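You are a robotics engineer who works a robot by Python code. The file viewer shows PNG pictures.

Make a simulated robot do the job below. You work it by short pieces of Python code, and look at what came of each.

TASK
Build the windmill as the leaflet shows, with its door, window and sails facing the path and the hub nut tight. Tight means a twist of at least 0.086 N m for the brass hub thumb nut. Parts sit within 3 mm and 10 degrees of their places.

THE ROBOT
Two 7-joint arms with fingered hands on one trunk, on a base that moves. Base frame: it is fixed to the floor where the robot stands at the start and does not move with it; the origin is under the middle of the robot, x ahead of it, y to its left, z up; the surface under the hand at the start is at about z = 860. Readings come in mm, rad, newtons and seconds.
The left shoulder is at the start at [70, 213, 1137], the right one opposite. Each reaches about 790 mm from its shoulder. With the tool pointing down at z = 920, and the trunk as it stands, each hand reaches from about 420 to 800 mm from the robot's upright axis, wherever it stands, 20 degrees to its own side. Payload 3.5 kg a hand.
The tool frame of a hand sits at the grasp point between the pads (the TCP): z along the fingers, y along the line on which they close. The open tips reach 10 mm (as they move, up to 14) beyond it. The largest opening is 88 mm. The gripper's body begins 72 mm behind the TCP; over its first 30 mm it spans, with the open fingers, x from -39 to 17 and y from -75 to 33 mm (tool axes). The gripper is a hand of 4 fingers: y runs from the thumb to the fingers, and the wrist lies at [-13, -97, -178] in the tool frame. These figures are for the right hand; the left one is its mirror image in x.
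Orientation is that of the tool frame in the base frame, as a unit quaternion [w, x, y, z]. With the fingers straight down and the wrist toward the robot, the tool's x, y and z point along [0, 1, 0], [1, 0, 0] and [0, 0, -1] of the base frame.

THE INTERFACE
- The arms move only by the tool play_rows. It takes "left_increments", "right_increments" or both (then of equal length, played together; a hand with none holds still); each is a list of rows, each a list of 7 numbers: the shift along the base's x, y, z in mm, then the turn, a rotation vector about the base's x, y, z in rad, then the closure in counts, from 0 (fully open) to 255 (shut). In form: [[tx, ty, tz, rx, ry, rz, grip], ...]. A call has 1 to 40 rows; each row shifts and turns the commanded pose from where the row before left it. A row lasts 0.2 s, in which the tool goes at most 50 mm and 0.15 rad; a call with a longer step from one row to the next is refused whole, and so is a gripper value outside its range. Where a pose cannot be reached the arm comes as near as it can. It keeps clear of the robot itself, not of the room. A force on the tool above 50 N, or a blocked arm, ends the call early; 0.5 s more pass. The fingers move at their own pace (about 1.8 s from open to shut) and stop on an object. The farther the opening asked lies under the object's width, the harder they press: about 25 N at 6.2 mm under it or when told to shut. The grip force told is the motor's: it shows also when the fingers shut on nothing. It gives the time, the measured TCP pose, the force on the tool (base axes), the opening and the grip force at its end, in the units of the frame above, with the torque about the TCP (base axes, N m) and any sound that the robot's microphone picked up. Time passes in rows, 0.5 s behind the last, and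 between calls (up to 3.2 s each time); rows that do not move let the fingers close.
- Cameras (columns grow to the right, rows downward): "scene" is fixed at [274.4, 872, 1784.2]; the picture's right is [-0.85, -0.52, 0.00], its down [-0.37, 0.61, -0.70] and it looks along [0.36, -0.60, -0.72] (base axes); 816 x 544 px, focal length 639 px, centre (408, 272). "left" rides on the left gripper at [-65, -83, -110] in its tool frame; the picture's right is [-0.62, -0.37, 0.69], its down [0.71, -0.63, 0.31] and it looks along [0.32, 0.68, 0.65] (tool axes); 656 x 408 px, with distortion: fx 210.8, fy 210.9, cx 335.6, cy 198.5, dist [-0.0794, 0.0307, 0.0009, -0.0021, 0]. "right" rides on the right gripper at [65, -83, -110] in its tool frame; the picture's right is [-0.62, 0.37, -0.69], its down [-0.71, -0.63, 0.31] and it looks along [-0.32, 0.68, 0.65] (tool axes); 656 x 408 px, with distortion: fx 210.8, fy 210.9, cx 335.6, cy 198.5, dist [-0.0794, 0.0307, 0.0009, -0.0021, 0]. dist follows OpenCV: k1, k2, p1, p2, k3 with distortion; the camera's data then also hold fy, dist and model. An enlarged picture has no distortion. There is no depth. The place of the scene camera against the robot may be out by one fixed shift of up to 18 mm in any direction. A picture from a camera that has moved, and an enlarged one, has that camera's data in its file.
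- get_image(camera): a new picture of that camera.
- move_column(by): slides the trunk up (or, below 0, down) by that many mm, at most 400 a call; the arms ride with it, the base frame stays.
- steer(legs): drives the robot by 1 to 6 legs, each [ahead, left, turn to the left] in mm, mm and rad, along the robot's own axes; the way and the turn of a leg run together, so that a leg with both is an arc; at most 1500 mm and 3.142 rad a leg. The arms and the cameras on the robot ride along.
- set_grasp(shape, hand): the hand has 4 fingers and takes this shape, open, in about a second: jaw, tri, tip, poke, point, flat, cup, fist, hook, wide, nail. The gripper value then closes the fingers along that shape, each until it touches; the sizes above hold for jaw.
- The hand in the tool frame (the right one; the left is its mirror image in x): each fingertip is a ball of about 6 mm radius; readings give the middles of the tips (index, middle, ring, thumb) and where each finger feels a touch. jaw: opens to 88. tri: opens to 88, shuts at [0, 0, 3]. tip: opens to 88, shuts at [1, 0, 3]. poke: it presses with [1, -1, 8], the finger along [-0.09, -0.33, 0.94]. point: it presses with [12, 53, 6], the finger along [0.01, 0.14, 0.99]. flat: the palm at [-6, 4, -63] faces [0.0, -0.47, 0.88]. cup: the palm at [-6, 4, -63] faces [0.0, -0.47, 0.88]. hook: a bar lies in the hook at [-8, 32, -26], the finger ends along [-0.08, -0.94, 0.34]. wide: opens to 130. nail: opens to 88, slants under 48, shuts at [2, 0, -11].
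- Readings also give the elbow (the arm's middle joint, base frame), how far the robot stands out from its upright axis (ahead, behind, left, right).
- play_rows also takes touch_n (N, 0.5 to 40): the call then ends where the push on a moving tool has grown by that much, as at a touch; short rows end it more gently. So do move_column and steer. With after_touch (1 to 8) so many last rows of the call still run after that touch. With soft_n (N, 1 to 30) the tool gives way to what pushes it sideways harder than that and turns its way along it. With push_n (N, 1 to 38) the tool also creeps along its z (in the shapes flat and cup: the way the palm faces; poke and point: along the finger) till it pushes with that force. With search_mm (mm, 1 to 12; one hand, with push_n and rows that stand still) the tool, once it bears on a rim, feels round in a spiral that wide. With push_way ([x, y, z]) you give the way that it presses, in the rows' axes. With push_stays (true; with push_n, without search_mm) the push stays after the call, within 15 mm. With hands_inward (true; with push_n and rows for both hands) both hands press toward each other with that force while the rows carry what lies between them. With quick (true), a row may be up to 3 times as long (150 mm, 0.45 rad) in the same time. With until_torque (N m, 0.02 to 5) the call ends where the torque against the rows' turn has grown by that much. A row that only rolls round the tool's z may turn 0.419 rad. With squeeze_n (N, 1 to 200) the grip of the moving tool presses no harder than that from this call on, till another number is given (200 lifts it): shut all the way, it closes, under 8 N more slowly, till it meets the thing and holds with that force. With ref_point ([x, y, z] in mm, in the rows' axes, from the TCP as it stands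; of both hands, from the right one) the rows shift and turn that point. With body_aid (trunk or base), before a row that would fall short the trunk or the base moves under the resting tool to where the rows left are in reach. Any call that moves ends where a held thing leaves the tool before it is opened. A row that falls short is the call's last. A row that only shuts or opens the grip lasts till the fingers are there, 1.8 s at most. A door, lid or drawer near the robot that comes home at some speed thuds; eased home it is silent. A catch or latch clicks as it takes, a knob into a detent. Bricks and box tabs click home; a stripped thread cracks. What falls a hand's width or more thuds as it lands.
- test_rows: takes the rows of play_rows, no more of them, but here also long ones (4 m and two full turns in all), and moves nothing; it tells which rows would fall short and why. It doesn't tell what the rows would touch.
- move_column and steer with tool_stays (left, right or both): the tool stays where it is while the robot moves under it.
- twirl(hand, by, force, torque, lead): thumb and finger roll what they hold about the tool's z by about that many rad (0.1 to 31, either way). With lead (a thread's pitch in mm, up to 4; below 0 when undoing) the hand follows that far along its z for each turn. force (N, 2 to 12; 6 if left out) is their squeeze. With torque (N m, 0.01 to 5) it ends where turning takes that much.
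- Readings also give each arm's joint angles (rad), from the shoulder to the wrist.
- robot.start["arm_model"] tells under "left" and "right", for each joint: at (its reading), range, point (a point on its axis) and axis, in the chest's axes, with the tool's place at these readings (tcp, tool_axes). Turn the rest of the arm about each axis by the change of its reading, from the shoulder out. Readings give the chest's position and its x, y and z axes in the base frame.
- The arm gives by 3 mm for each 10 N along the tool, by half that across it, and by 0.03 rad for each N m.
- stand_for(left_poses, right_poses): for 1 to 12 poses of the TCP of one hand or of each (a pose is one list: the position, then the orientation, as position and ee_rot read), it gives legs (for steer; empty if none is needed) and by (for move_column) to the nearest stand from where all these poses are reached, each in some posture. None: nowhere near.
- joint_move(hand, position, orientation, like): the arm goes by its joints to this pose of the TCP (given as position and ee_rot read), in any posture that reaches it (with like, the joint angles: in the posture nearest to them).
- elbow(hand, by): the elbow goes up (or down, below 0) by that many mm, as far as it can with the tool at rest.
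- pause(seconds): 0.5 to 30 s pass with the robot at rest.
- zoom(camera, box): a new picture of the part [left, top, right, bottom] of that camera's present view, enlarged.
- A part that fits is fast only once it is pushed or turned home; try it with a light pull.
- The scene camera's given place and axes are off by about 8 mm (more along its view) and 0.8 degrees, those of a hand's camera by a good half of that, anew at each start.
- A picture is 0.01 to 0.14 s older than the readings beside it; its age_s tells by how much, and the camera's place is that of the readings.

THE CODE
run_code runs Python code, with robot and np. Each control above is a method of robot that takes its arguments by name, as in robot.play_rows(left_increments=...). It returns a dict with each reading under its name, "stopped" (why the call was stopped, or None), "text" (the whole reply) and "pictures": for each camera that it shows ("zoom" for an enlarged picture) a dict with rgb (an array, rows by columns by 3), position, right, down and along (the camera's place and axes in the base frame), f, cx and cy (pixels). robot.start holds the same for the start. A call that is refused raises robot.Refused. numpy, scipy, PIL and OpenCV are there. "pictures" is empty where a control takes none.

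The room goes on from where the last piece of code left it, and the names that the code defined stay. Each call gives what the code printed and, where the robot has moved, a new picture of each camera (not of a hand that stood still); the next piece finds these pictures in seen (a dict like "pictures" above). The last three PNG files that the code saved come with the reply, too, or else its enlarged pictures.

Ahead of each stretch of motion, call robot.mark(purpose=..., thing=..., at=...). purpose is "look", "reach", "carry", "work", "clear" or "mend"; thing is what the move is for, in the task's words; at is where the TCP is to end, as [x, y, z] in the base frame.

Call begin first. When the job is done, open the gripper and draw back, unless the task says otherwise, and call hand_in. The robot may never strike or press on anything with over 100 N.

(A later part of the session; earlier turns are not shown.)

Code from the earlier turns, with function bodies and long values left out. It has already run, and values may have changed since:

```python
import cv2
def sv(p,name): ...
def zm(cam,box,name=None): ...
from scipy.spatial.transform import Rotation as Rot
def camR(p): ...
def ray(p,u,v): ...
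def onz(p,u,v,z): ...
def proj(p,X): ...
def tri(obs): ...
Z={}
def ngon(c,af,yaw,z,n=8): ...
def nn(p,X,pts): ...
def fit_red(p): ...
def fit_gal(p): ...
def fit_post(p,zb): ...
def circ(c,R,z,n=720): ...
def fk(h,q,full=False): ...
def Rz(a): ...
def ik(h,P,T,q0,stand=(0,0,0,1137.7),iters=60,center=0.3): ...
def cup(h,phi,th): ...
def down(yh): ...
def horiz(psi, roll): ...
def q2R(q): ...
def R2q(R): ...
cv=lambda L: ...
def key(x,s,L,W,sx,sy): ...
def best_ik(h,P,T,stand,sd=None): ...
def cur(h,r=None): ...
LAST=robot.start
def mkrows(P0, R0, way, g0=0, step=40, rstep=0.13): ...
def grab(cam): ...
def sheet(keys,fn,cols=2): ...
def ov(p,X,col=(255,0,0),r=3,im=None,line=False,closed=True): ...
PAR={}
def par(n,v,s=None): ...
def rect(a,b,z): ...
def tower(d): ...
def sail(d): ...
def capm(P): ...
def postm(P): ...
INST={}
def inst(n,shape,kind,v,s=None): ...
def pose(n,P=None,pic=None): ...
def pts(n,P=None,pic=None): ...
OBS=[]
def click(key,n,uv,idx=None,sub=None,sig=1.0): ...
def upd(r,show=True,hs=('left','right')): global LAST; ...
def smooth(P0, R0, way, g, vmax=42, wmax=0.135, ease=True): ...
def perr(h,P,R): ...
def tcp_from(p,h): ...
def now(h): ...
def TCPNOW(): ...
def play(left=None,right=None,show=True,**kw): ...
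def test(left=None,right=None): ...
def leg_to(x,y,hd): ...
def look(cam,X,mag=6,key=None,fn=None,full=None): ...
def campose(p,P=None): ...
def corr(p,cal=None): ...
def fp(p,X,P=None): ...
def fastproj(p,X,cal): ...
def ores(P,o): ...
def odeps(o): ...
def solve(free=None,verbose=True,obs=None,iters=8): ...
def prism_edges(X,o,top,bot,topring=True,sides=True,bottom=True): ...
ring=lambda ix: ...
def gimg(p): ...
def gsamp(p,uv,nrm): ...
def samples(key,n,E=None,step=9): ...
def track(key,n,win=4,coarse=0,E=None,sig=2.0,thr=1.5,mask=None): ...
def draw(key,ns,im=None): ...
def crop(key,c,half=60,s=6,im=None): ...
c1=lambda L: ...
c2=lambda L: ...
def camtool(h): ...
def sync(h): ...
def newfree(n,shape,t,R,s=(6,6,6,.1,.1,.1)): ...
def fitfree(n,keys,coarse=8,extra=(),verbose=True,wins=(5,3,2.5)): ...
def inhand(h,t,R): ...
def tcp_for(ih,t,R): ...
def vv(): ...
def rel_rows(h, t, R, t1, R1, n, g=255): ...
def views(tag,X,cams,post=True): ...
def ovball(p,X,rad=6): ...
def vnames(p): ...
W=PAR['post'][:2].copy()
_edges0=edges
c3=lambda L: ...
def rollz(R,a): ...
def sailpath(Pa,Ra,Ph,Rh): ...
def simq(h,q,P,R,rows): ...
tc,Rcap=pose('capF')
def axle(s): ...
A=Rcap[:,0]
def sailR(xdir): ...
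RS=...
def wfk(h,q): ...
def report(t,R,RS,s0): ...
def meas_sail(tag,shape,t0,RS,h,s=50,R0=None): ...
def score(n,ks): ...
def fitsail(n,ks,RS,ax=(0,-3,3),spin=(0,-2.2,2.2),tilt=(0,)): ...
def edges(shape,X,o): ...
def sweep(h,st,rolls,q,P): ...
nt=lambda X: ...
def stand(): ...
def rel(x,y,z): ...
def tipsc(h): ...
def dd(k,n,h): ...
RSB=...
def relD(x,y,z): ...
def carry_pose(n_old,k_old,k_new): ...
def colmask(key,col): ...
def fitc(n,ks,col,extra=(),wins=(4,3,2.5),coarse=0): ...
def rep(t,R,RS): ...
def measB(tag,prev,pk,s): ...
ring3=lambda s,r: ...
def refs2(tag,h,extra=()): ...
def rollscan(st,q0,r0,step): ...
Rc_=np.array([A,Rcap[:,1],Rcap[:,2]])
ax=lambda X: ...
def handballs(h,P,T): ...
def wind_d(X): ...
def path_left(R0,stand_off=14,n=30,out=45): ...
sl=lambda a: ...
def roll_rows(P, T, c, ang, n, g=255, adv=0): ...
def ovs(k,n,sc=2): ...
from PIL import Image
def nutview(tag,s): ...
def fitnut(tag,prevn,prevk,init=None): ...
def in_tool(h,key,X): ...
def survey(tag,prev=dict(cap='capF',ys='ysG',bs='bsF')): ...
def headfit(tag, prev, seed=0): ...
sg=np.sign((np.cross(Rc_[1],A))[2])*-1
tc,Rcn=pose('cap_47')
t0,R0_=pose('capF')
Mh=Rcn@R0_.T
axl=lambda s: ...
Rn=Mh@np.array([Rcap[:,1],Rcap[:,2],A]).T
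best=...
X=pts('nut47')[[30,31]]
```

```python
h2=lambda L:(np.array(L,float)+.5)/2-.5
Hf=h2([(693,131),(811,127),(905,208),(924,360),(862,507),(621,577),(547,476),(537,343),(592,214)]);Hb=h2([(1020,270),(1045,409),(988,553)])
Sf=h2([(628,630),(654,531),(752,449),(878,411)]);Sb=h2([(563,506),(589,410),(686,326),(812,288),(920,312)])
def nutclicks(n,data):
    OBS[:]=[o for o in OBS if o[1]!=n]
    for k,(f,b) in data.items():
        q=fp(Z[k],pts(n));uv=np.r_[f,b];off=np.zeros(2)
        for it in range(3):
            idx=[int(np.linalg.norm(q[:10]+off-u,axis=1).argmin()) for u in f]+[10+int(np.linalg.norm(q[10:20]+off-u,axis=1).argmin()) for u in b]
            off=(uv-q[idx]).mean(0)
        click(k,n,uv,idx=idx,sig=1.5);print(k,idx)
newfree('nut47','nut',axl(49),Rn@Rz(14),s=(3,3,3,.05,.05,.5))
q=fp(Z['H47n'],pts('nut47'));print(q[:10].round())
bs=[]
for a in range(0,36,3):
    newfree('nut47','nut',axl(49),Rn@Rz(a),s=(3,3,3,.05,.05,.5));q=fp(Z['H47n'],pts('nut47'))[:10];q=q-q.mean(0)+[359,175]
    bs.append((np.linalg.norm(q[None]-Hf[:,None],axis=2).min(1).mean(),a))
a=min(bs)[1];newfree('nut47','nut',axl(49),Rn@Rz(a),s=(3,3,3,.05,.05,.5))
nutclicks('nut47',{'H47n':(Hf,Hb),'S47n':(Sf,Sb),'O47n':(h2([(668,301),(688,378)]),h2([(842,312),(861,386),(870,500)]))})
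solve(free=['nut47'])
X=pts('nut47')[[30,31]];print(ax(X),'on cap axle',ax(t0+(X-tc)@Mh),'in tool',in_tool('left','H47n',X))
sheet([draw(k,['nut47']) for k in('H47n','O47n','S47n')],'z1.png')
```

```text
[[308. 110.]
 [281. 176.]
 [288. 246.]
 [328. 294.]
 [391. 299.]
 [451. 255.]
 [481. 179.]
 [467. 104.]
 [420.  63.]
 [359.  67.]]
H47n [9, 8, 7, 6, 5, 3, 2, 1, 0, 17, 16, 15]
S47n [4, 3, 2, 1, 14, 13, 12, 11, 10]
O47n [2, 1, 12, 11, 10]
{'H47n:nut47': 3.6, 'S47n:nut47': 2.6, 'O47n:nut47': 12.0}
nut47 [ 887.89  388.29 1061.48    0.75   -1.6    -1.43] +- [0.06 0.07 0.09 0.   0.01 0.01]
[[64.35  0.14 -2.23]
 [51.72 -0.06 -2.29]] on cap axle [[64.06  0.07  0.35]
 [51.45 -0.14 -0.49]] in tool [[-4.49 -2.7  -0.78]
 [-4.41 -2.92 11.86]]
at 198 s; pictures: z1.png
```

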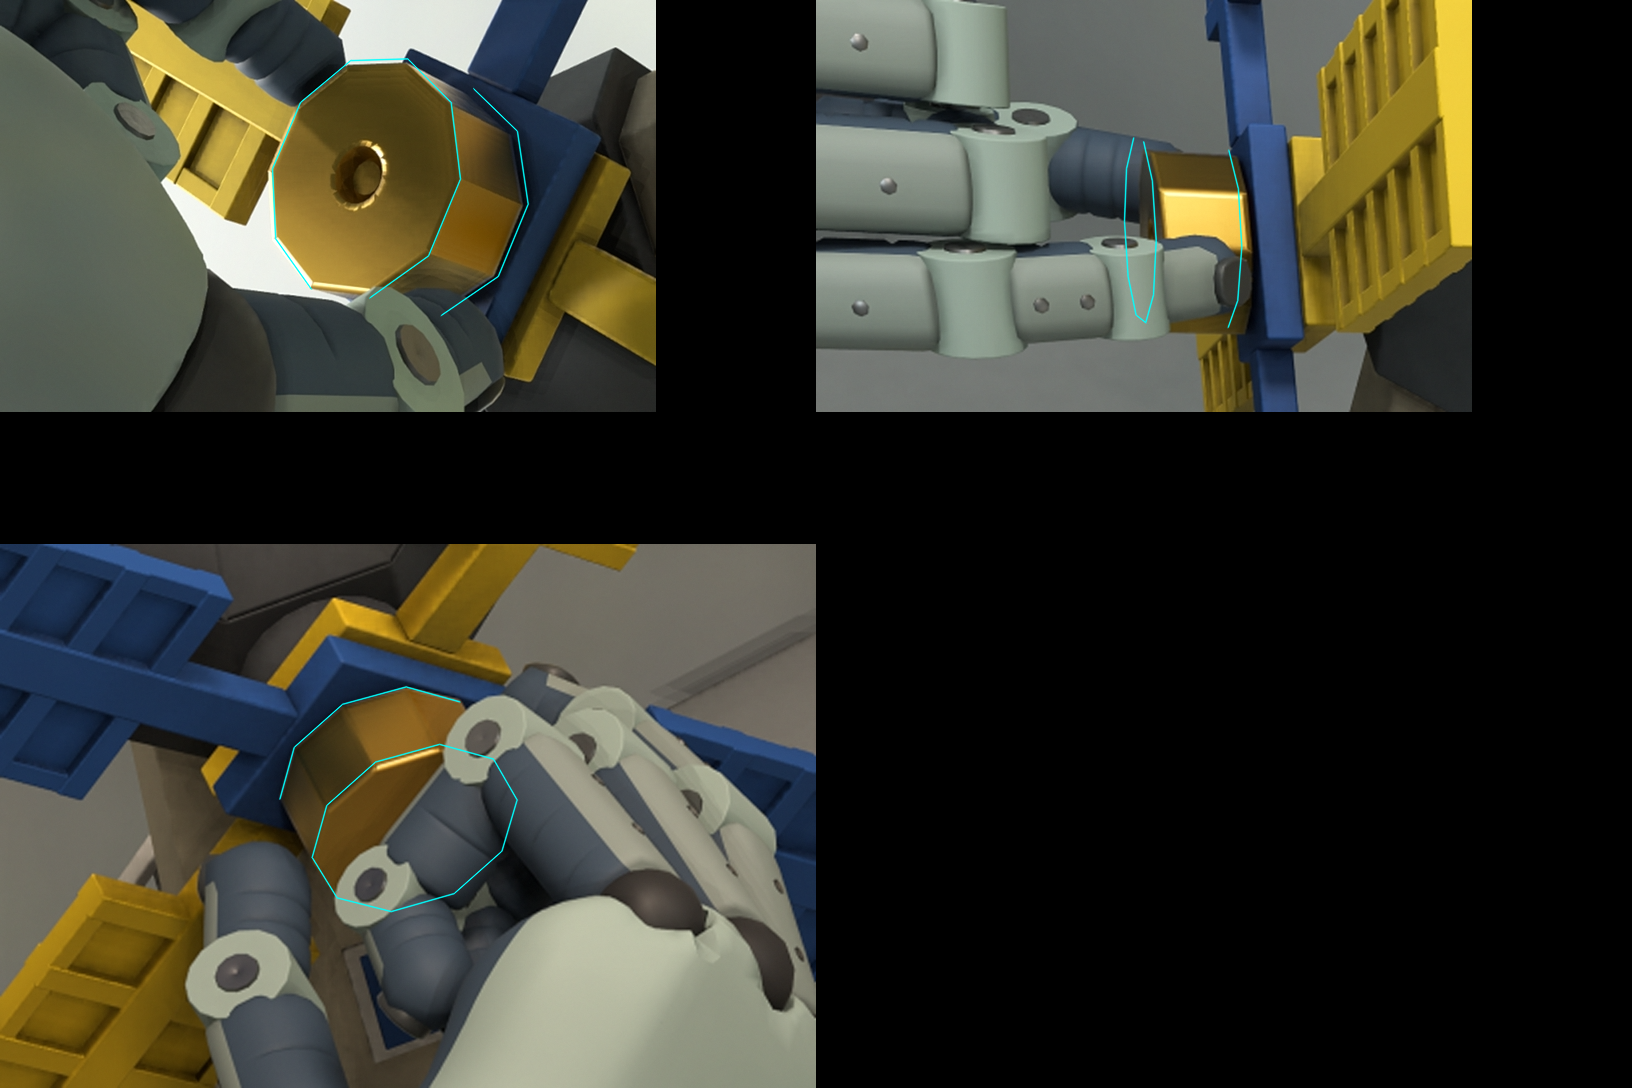

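```python
P,T=cur('left');d=T@np.array([-4.2,-0.4,0])
w=LAST['left_gripper_width'];g=int(round(255*(1-w/88)));print(g,Rc_@d)
robot.mark(purpose='work',thing='brass hub thumb nut',at=list(map(float,P+d-A*1)))
r=play(left=[[*map(float,d),0,0,0,g]])
nutview('48',62)
```

```text
169 [ 0.01  1.03 -4.09]
t 198.7 stopped: None
left [ 876.8  392.7 1057.9] F [-0.5, -0.2, 0.2] T [-0.02, 0.01, -0.01] w 29.2 g 0.0 q [ 0.85  0.65  1.9   1.75 -0.32  0.02  2.83]
  err left [-0.64 -0.9   1.66] [ 0.03 -0.   -0.04]
at 199 s; pictures: scene, left, z1.png
```

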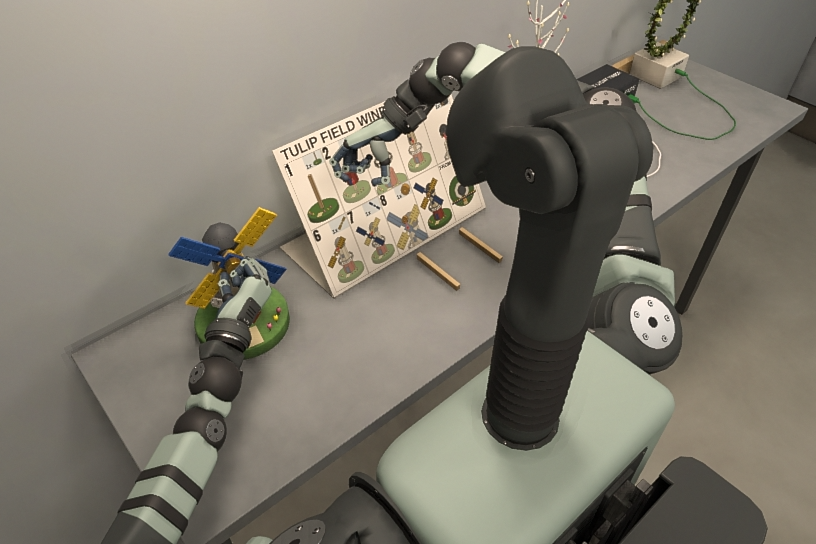

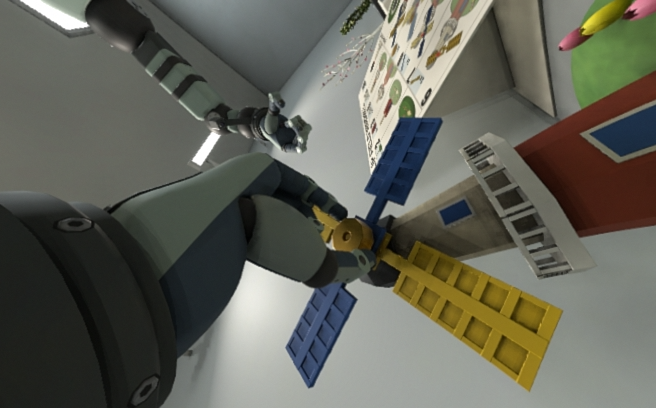

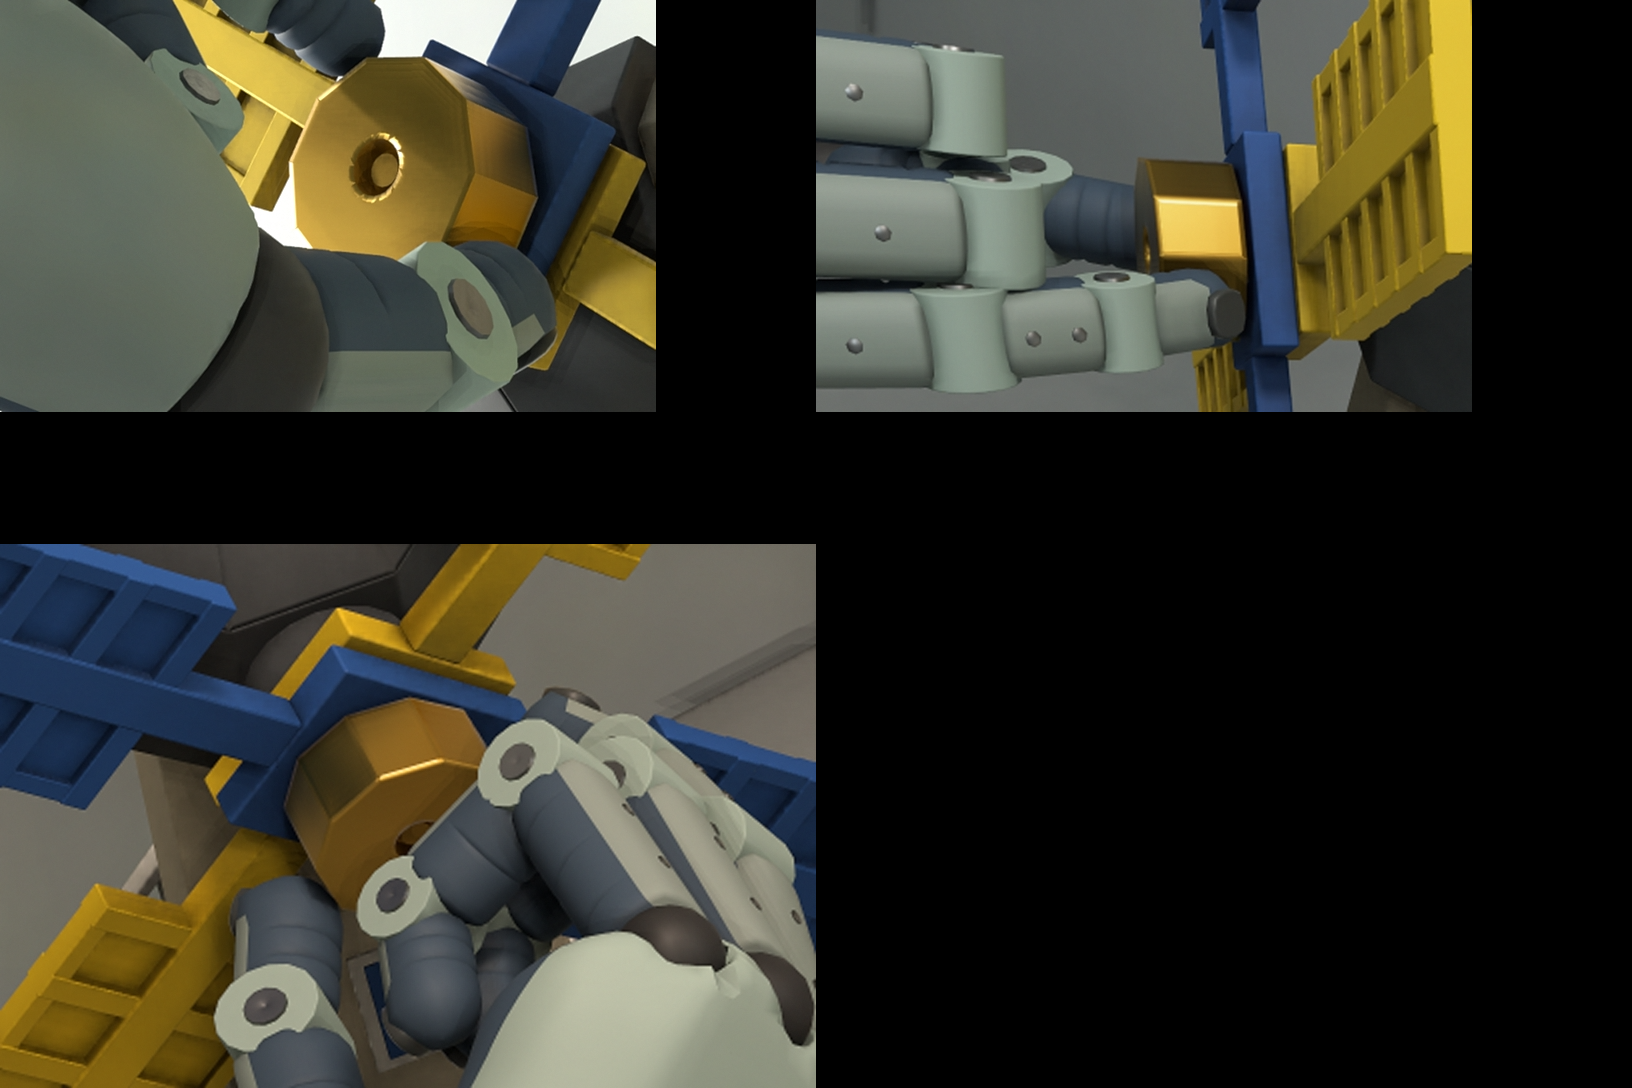

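```python
p0=cur('left')[0]
r=upd(robot.twirl(hand='left',by=11,force=8,torque=0.12,lead=1.0));sync('left')
print(r['stopped']);print([l for l in r['text'].split('\n') if not l.startswith(('right','chest','stands','trunk','robot x'))])
print('moved',Rc_@(cur('left')[0]-p0))
nutview('49',62)
```

```text
t 235.1 stopped: None
left [ 879.2  392.9 1058.5] F [-0.6, -0.3, 1.0] T [0.03, 0.02, 0.04] w 30.3 g 0.1 q [ 0.85  0.64  1.9   1.74 -0.31  0.02  2.83]
right [ 773.7  190.7 1130.6] F [-0.9, -0.4, -1.2] T [-0.01, 0.0, 0.01] w 36.9 g 0.0 q [ 2.12  0.79  1.06  1.26  0.77 -0.84 -1.16]
None
['time: 235.1', 'left_position: [879.2, 392.9, 1058.5]', 'left_ee_rot: [0.297, 0.705, -0.06, 0.642]', 'left_contact_force: [-0.6, -0.3, 1.0]', 'left_mean force: [0.13, 0.13, -0.18]', 'left_wrist_torque: [0.03, 0.02, 0.04]', 'left_gripper_width: 30.3', 'left_grip_force: 0.1', 'left_shape: tip', 'left_fingertips: [[0.3, 19.5, 3.0], [6.8, -2.8, -43.8], [20.7, -5.5, -49.7], [0.1, -23.2, 2.3]]', 'left_joint angles: [0.852, 0.644, 1.895, 1.742, -0.312, 0.021, 2.831]', 'left_elbow: [661.3, 838.7, 1048.6]', 'fingers rolled: 11.013', 'strokes: 17']
moved [-1.99 -1.35  0.6 ]
at 235 s; pictures: scene, z1.png
```

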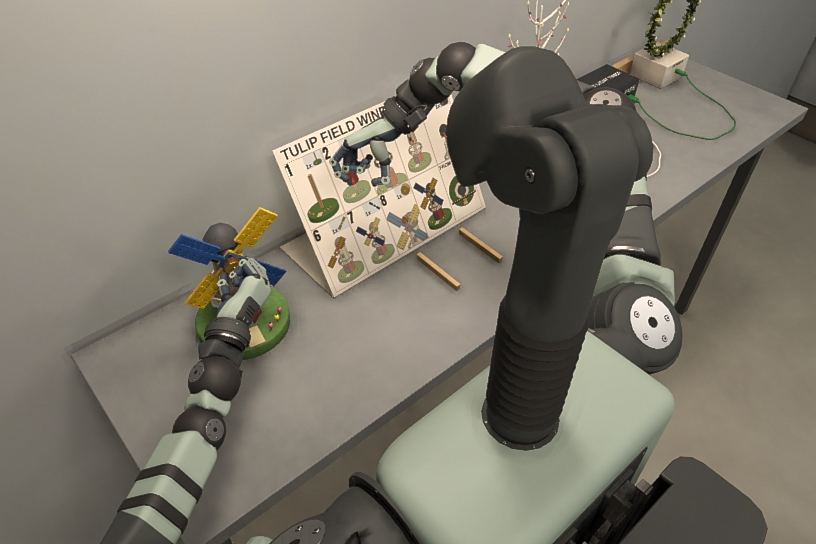

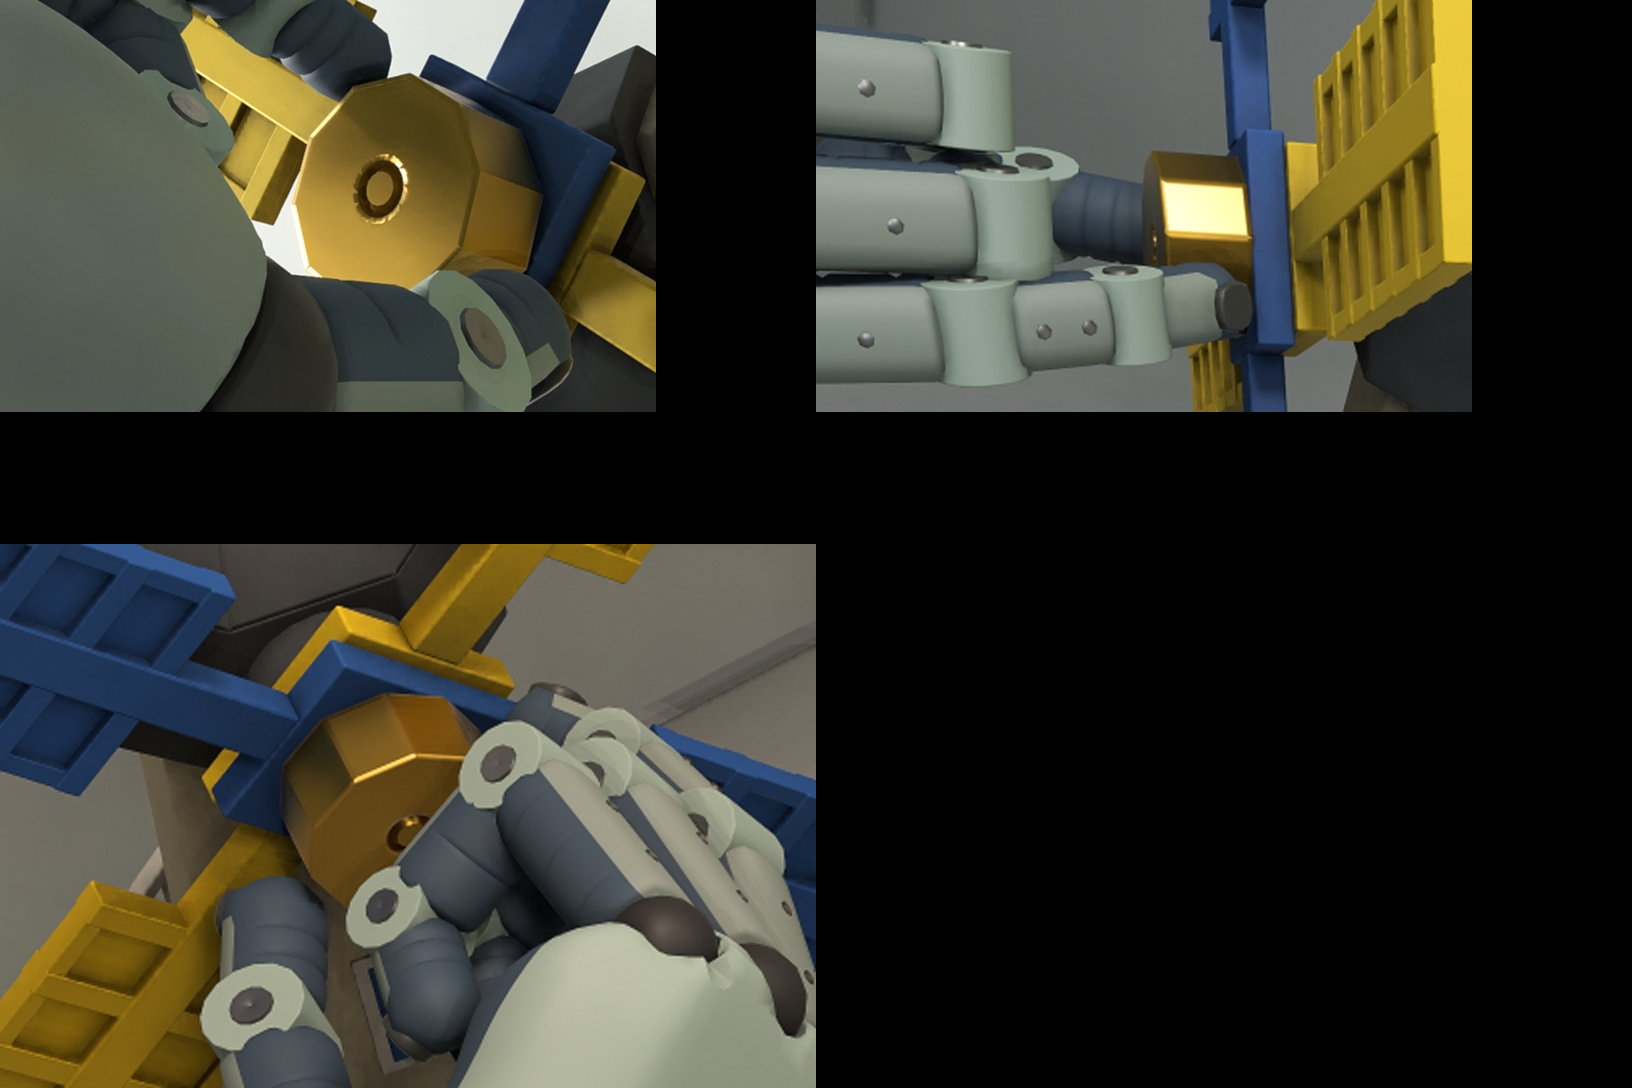

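```python
look('right',axle(50)-[0,0,2],18,'O49z');look('left',axle(56),12,'H49z')
sheet([Z['O49z']['rgb'],Z['H49z']['rgb']],'z1.png')
```

```text
at 235 s; pictures: z1.png
```

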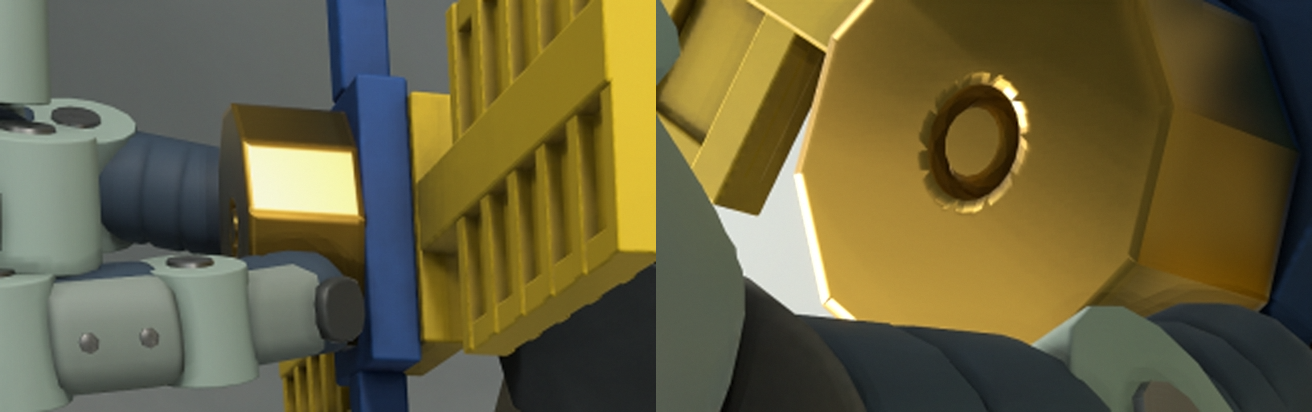

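```python
p0=cur('left')[0]
r=upd(robot.twirl(hand='left',by=5,force=8,torque=0.12,lead=1.0));sync('left')
print(r['stopped']);print([l for l in r['text'].split('\n') if not l.startswith(('right','chest','stands','trunk','robot x'))])
print('moved',Rc_@(cur('left')[0]-p0))
nutview('50',62)
```

```text
t 291.9 stopped: it turns too hard, or the strokes slip, at about 0.01 N m
left [ 873.   393.  1061.4] F [-2.8, -0.1, 3.1] T [0.02, 0.02, 0.05] w 39.6 g 0.0 q [ 0.56  0.47  2.23  1.68 -0.27 -0.16  2.87]
right [ 773.6  190.1 1131. ] F [-0.5, 1.0, -1.0] T [0.0, -0.02, -0.01] w 36.9 g 0.0 q [ 2.12  0.79  1.05  1.26  0.77 -0.84 -1.16]
it turns too hard, or the strokes slip, at about 0.01 N m
['time: 291.9', 'left_position: [873.0, 393.0, 1061.4]', 'left_ee_rot: [0.412, 0.702, 0.058, 0.578]', 'left_contact_force: [-2.8, -0.1, 3.1]', 'left_wrist_torque: [0.02, 0.02, 0.05]', 'left_gripper_width: 39.6', 'left_grip_force: 0.0', 'left_shape: tip', 'left_fingertips: [[-0.3, 27.3, 3.6], [6.8, -3.2, -39.6], [21.0, -5.0, -46.3], [-2.1, -25.3, 2.1]]', 'left_touch: [-, -, -, [-4.6, -29.8, 6.1]]', 'left_joint angles: [0.557, 0.469, 2.232, 1.684, -0.274, -0.161, 2.871]', 'left_elbow: [613.1, 807.5, 983.6]', 'fingers rolled: 4.8', 'strokes: 10', 'stopped: it turns too hard, or the strokes slip, at about 0.01 N m']
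moved [5.45 2.97 2.89]
at 292 s; pictures: scene, left, z1.png
```

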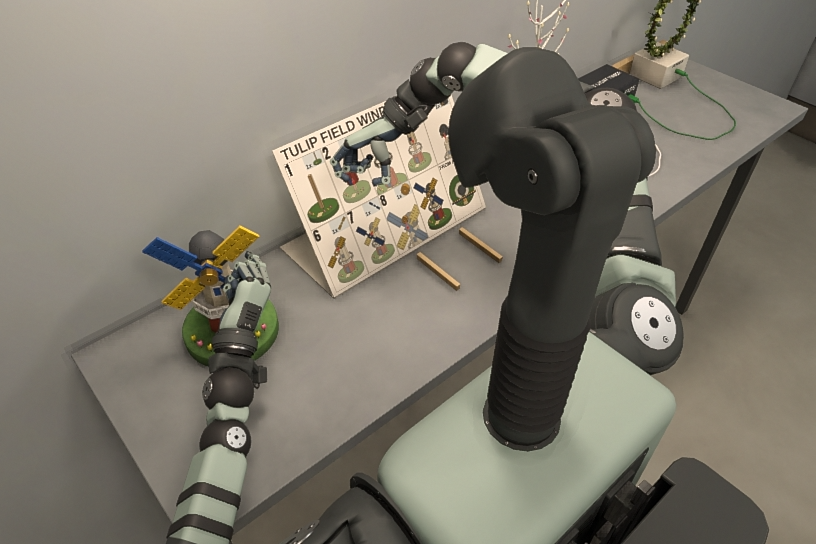

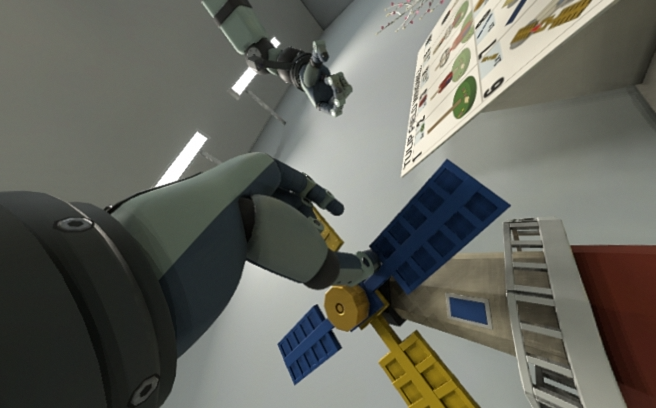

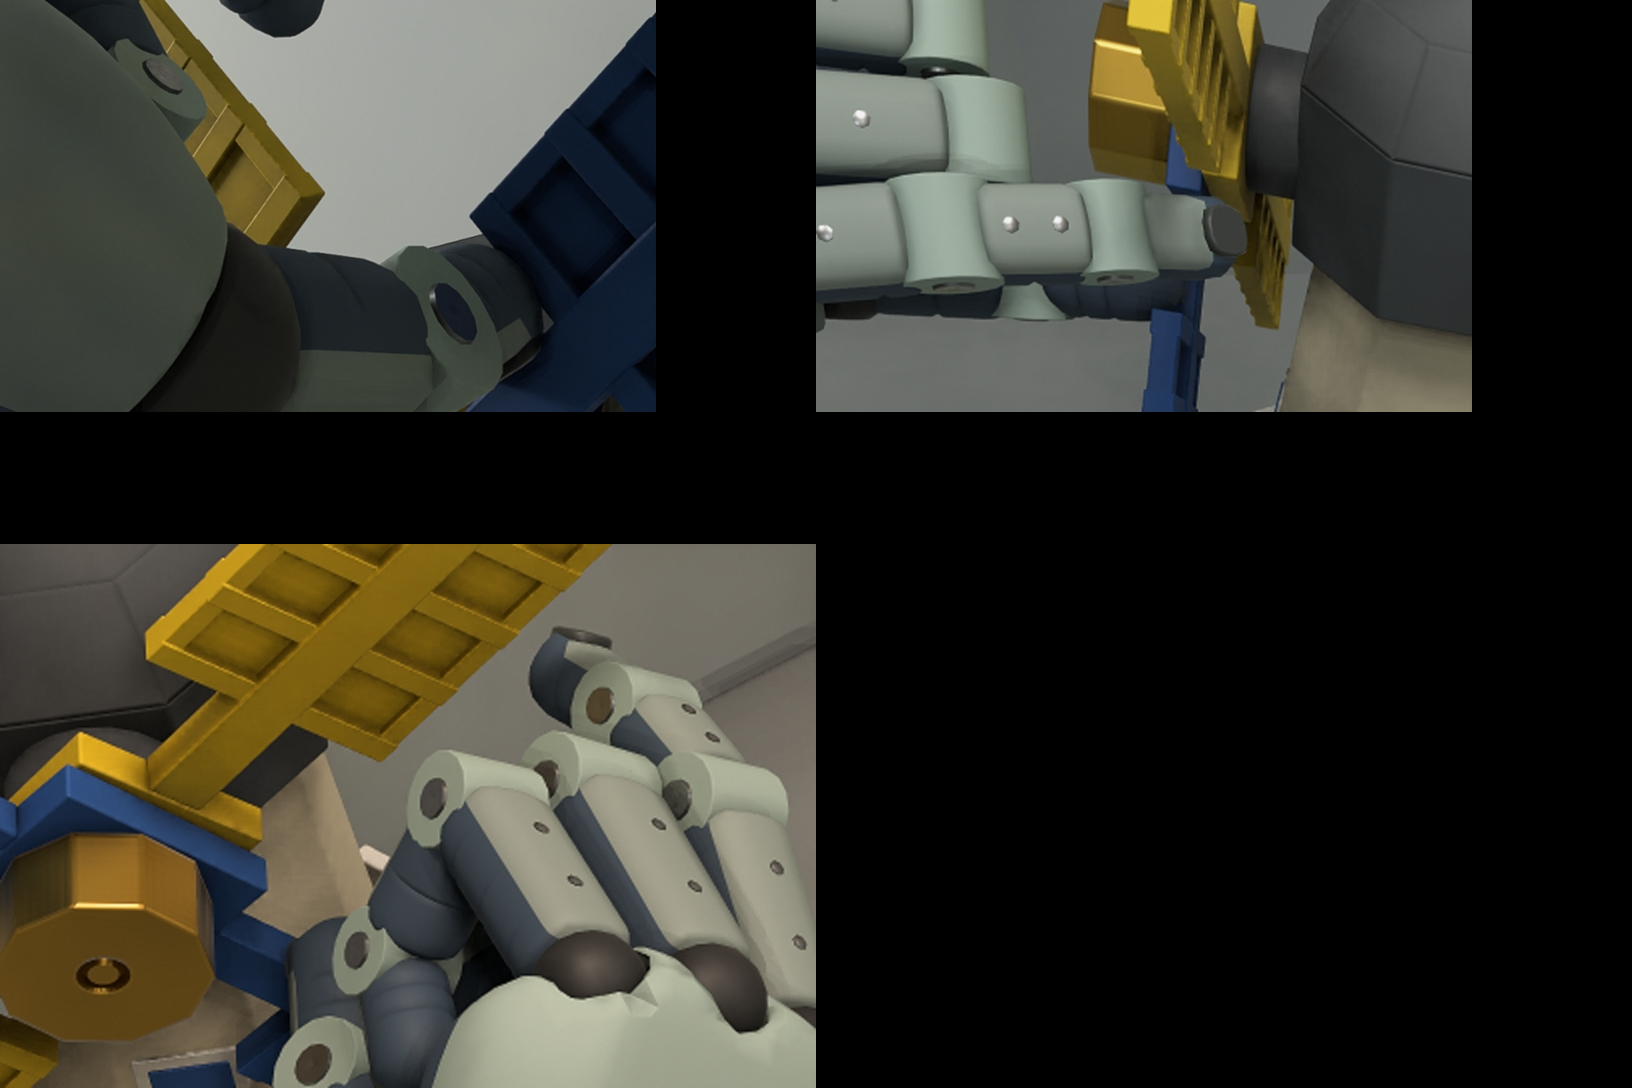

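```python
look('scene',[*W,960],3.6,'S50a');look('right',[*W,960],2.4,'O50a');look('right',[*W,890],4,'O50p');look('scene',[W[0],W[1]+25,885],6,'S50p')
look('left',axle(40)+[0,40,0],1.6,'H50s')
sheet([Z['S50a']['rgb'],draw('S50p',['post','redF']),Z['O50a']['rgb'],draw('O50p',['post','redF'])],'z1.png')
look('left',cur('left')[0]+cur('left')[1]@[-4.6,-29.8,6.1],4,'H50z');look('scene',cur('left')[0]+cur('left')[1]@[-4.6,-29.8,6.1],9,'S50z');look('right',cur('left')[0]+cur('left')[1]@[-4.6,-29.8,6.1],6,'O50z')
sheet([Z['H50s']['rgb'],Z['H50z']['rgb'],Z['S50z']['rgb'],Z['O50z']['rgb']],'z2.png')
print(r['text'])
```

```text
time: 291.9
left_position: [873.0, 393.0, 1061.4]
left_ee_rot: [0.412, 0.702, 0.058, 0.578]
left_contact_force: [-2.8, -0.1, 3.1]
left_wrist_torque: [0.02, 0.02, 0.05]
left_gripper_width: 39.6
left_grip_force: 0.0
left_shape: tip
left_fingertips: [[-0.3, 27.3, 3.6], [6.8, -3.2, -39.6], [21.0, -5.0, -46.3], [-2.1, -25.3, 2.1]]
left_touch: [-, -, -, [-4.6, -29.8, 6.1]]
left_joint angles: [0.557, 0.469, 2.232, 1.684, -0.274, -0.161, 2.871]
left_elbow: [613.1, 807.5, 983.6]
right_position: [773.6, 190.1, 1131.0]
right_ee_rot: [-0.196, 0.57, 0.785, 0.145]
right_contact_force: [-0.5, 1.0, -1.0]
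right_wrist_torque: [0.0, -0.02, -0.01]
right_gripper_width: 36.9
right_grip_force: 0.0
right_shape: nail
right_fingertips: [[1.0, 23.4, -10.1], [-7.2, -3.2, -40.1], [-20.5, -6.0, -46.5], [1.4, -26.0, -10.6]]
right_joint angles: [2.121, 0.791, 1.054, 1.257, 0.77, -0.841, -1.159]
right_elbow: [430.6, 99.0, 1313.2]
trunk travel left (down, up): [-771.0, 69.0]
robot x, y, heading: [296.5, 571.1, -0.309]
stands out: [632.0, 265.0, 401.0, 478.0]
chest position: [299.7, 569.6, 1207.3]
chest axes: [[0.9524, -0.3048, -0.0025], [0.3048, 0.9524, 0.0008], [0.0021, -0.0016, 1.0]]
fingers rolled: 4.8
strokes: 10
stopped: it turns too hard, or the strokes slip, at about 0.01 N m
at 292 s; pictures: z1.png, z2.png
```

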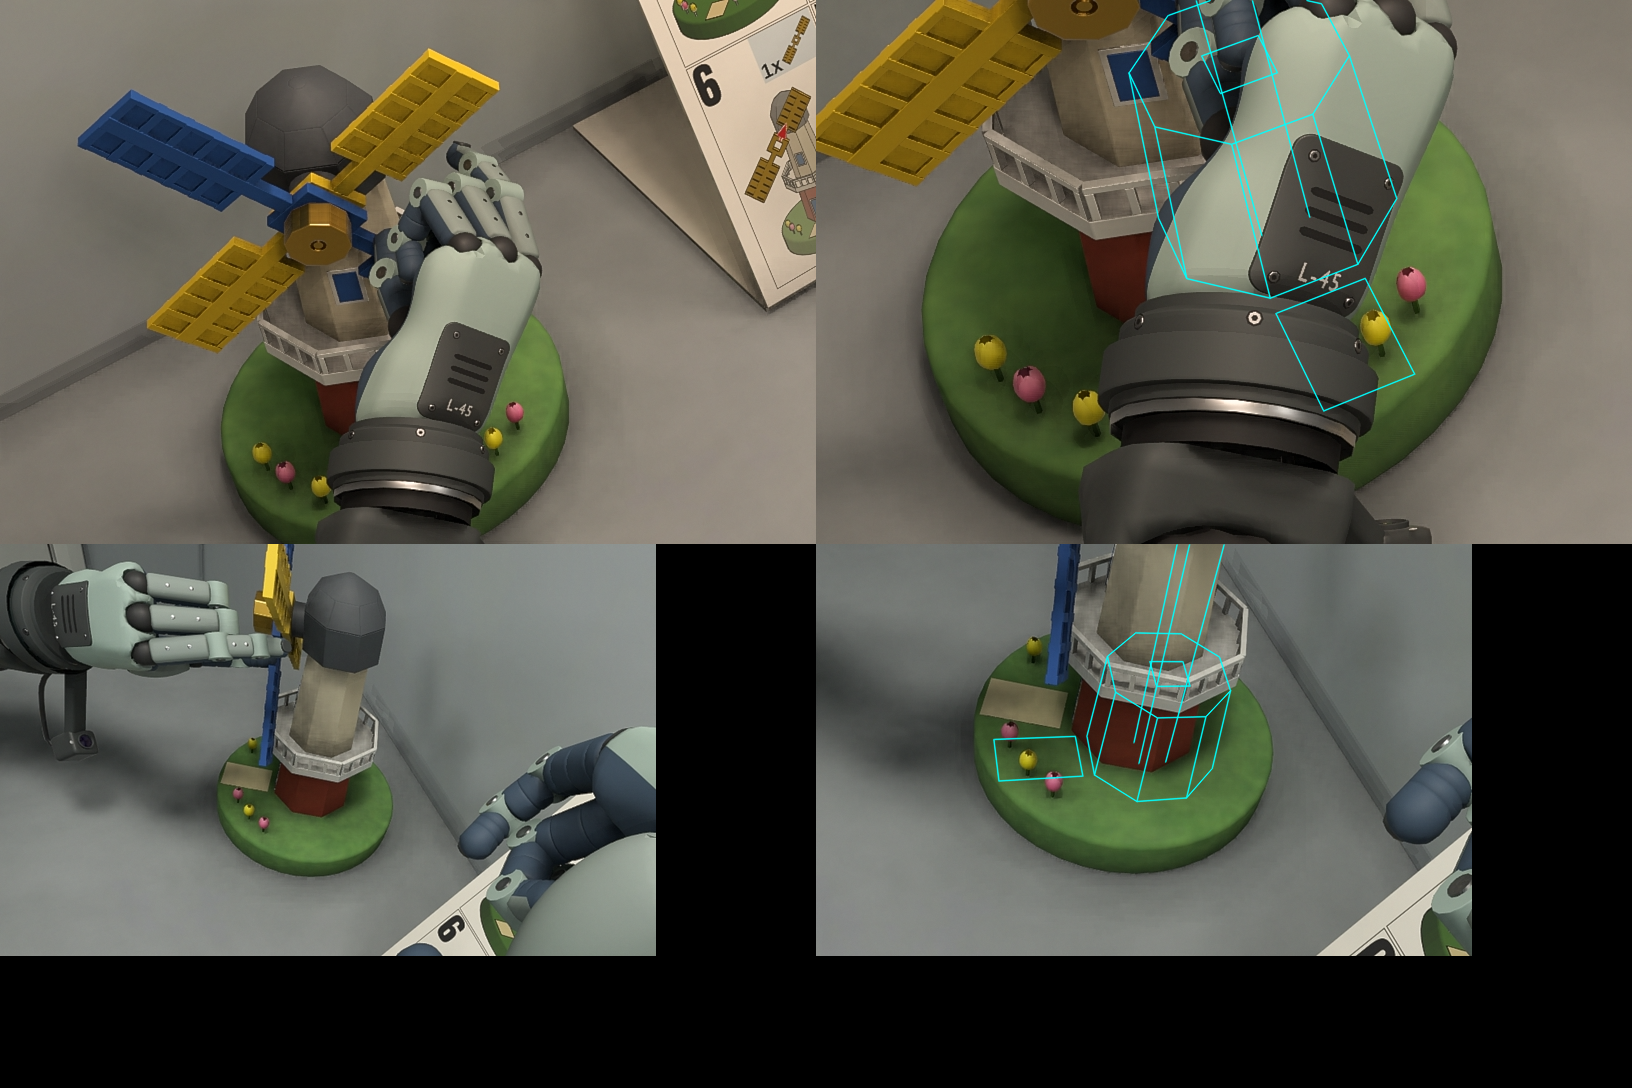

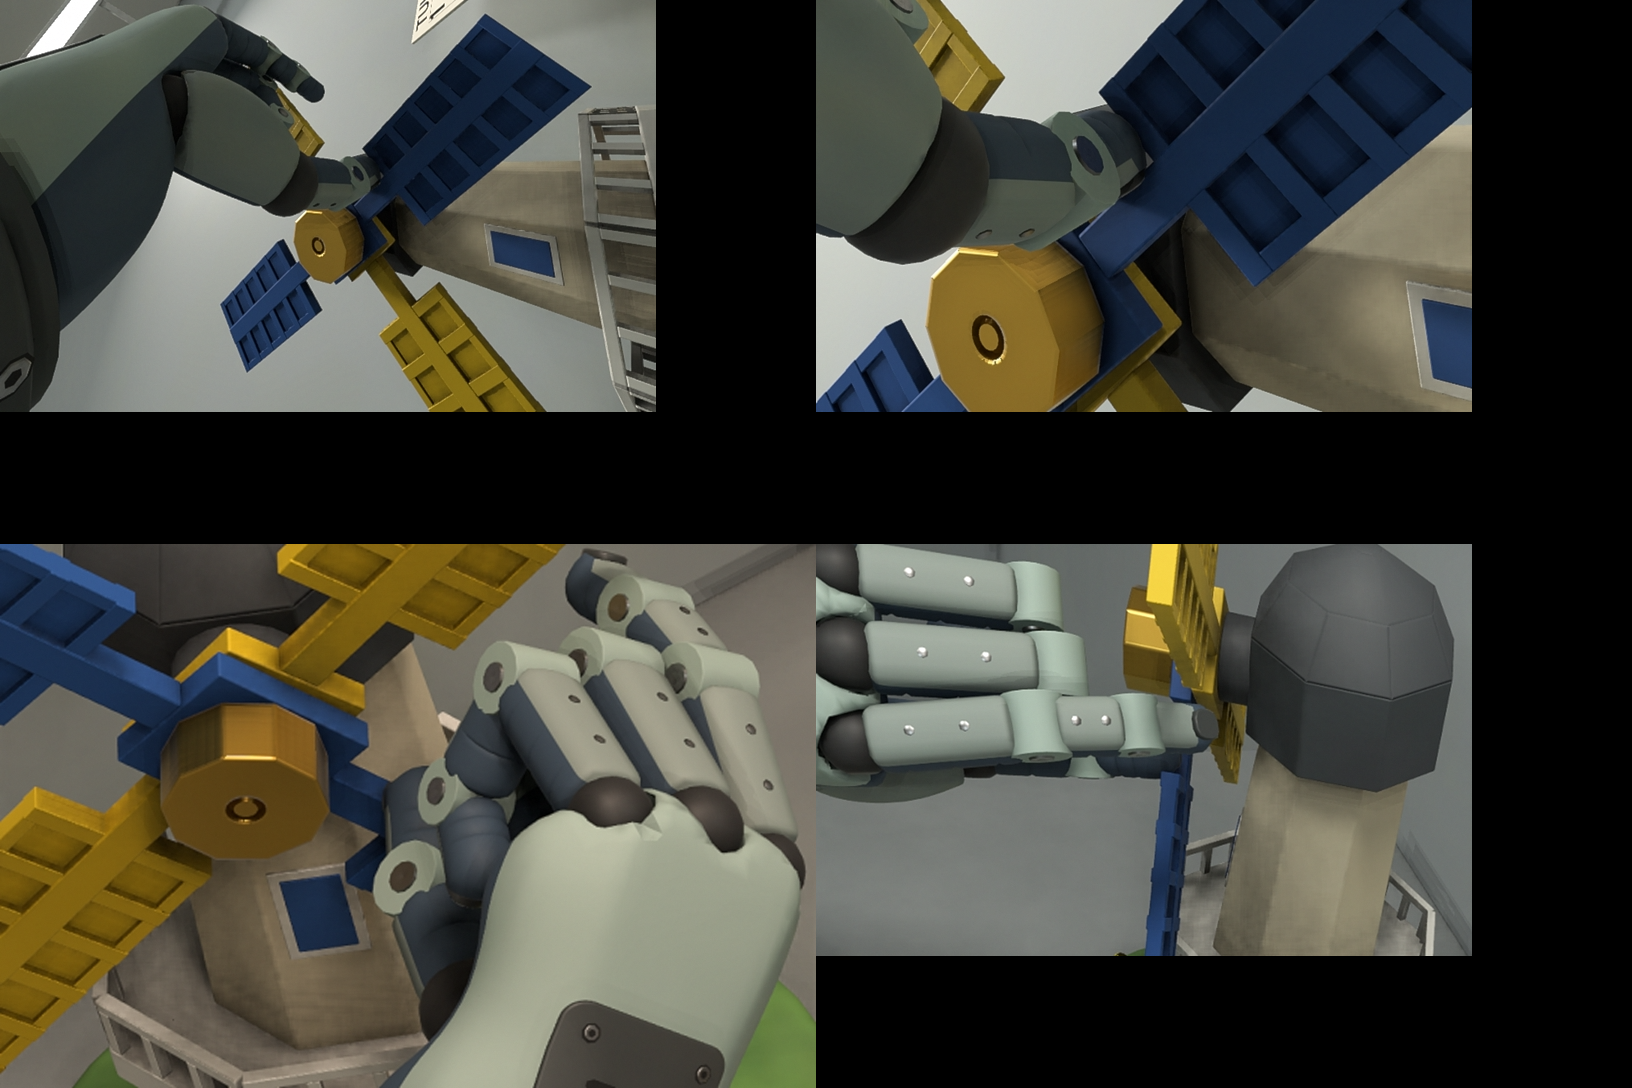

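```python
print({n:INST[n] for n in('post','redF','galF','utF','capF','ysF')})
for n in('post','redF','galF','utF','capF'): print(n,PAR[n])
look('right',[W[0]-5,W[1]+25,900],5,'O50p');look('right',[W[0]-5,W[1]+25,1020],4.5,'O50c')
Image.fromarray(cv2.resize(np.array(Z['O50p']['rgb'],np.uint8),None,fx=2,fy=2,interpolation=cv2.INTER_CUBIC)).save('z1.png')
Image.fromarray(cv2.resize(np.array(Z['O50c']['rgb'],np.uint8),None,fx=2,fy=2,interpolation=cv2.INTER_CUBIC)).save('z2.png')
print(fp(Z['O50p'],pts('post')[8:12]))
```

```text
{'post': ('post', 'table'), 'redF': ('red', 'free'), 'galF': ('gal', 'free'), 'utF': ('ut', 'free'), 'capF': ('cap', 'free'), 'ysF': ('ys', 'free')}
post [932.19 363.35 150.32]
redF [932.37 362.94 889.39  -0.    -0.     2.62]
galF [932.47 363.38 954.03  -0.    -0.    -0.52]
utF [931.83 363.17 961.82   0.    -0.     2.62]
capF [ 932.37  363.19 1046.57   -0.      0.01    2.63]
[[187.09 290.02]
 [292.   283.93]
 [282.56 234.27]
 [180.77 238.06]]
at 292 s; pictures: z1.png, z2.png
```

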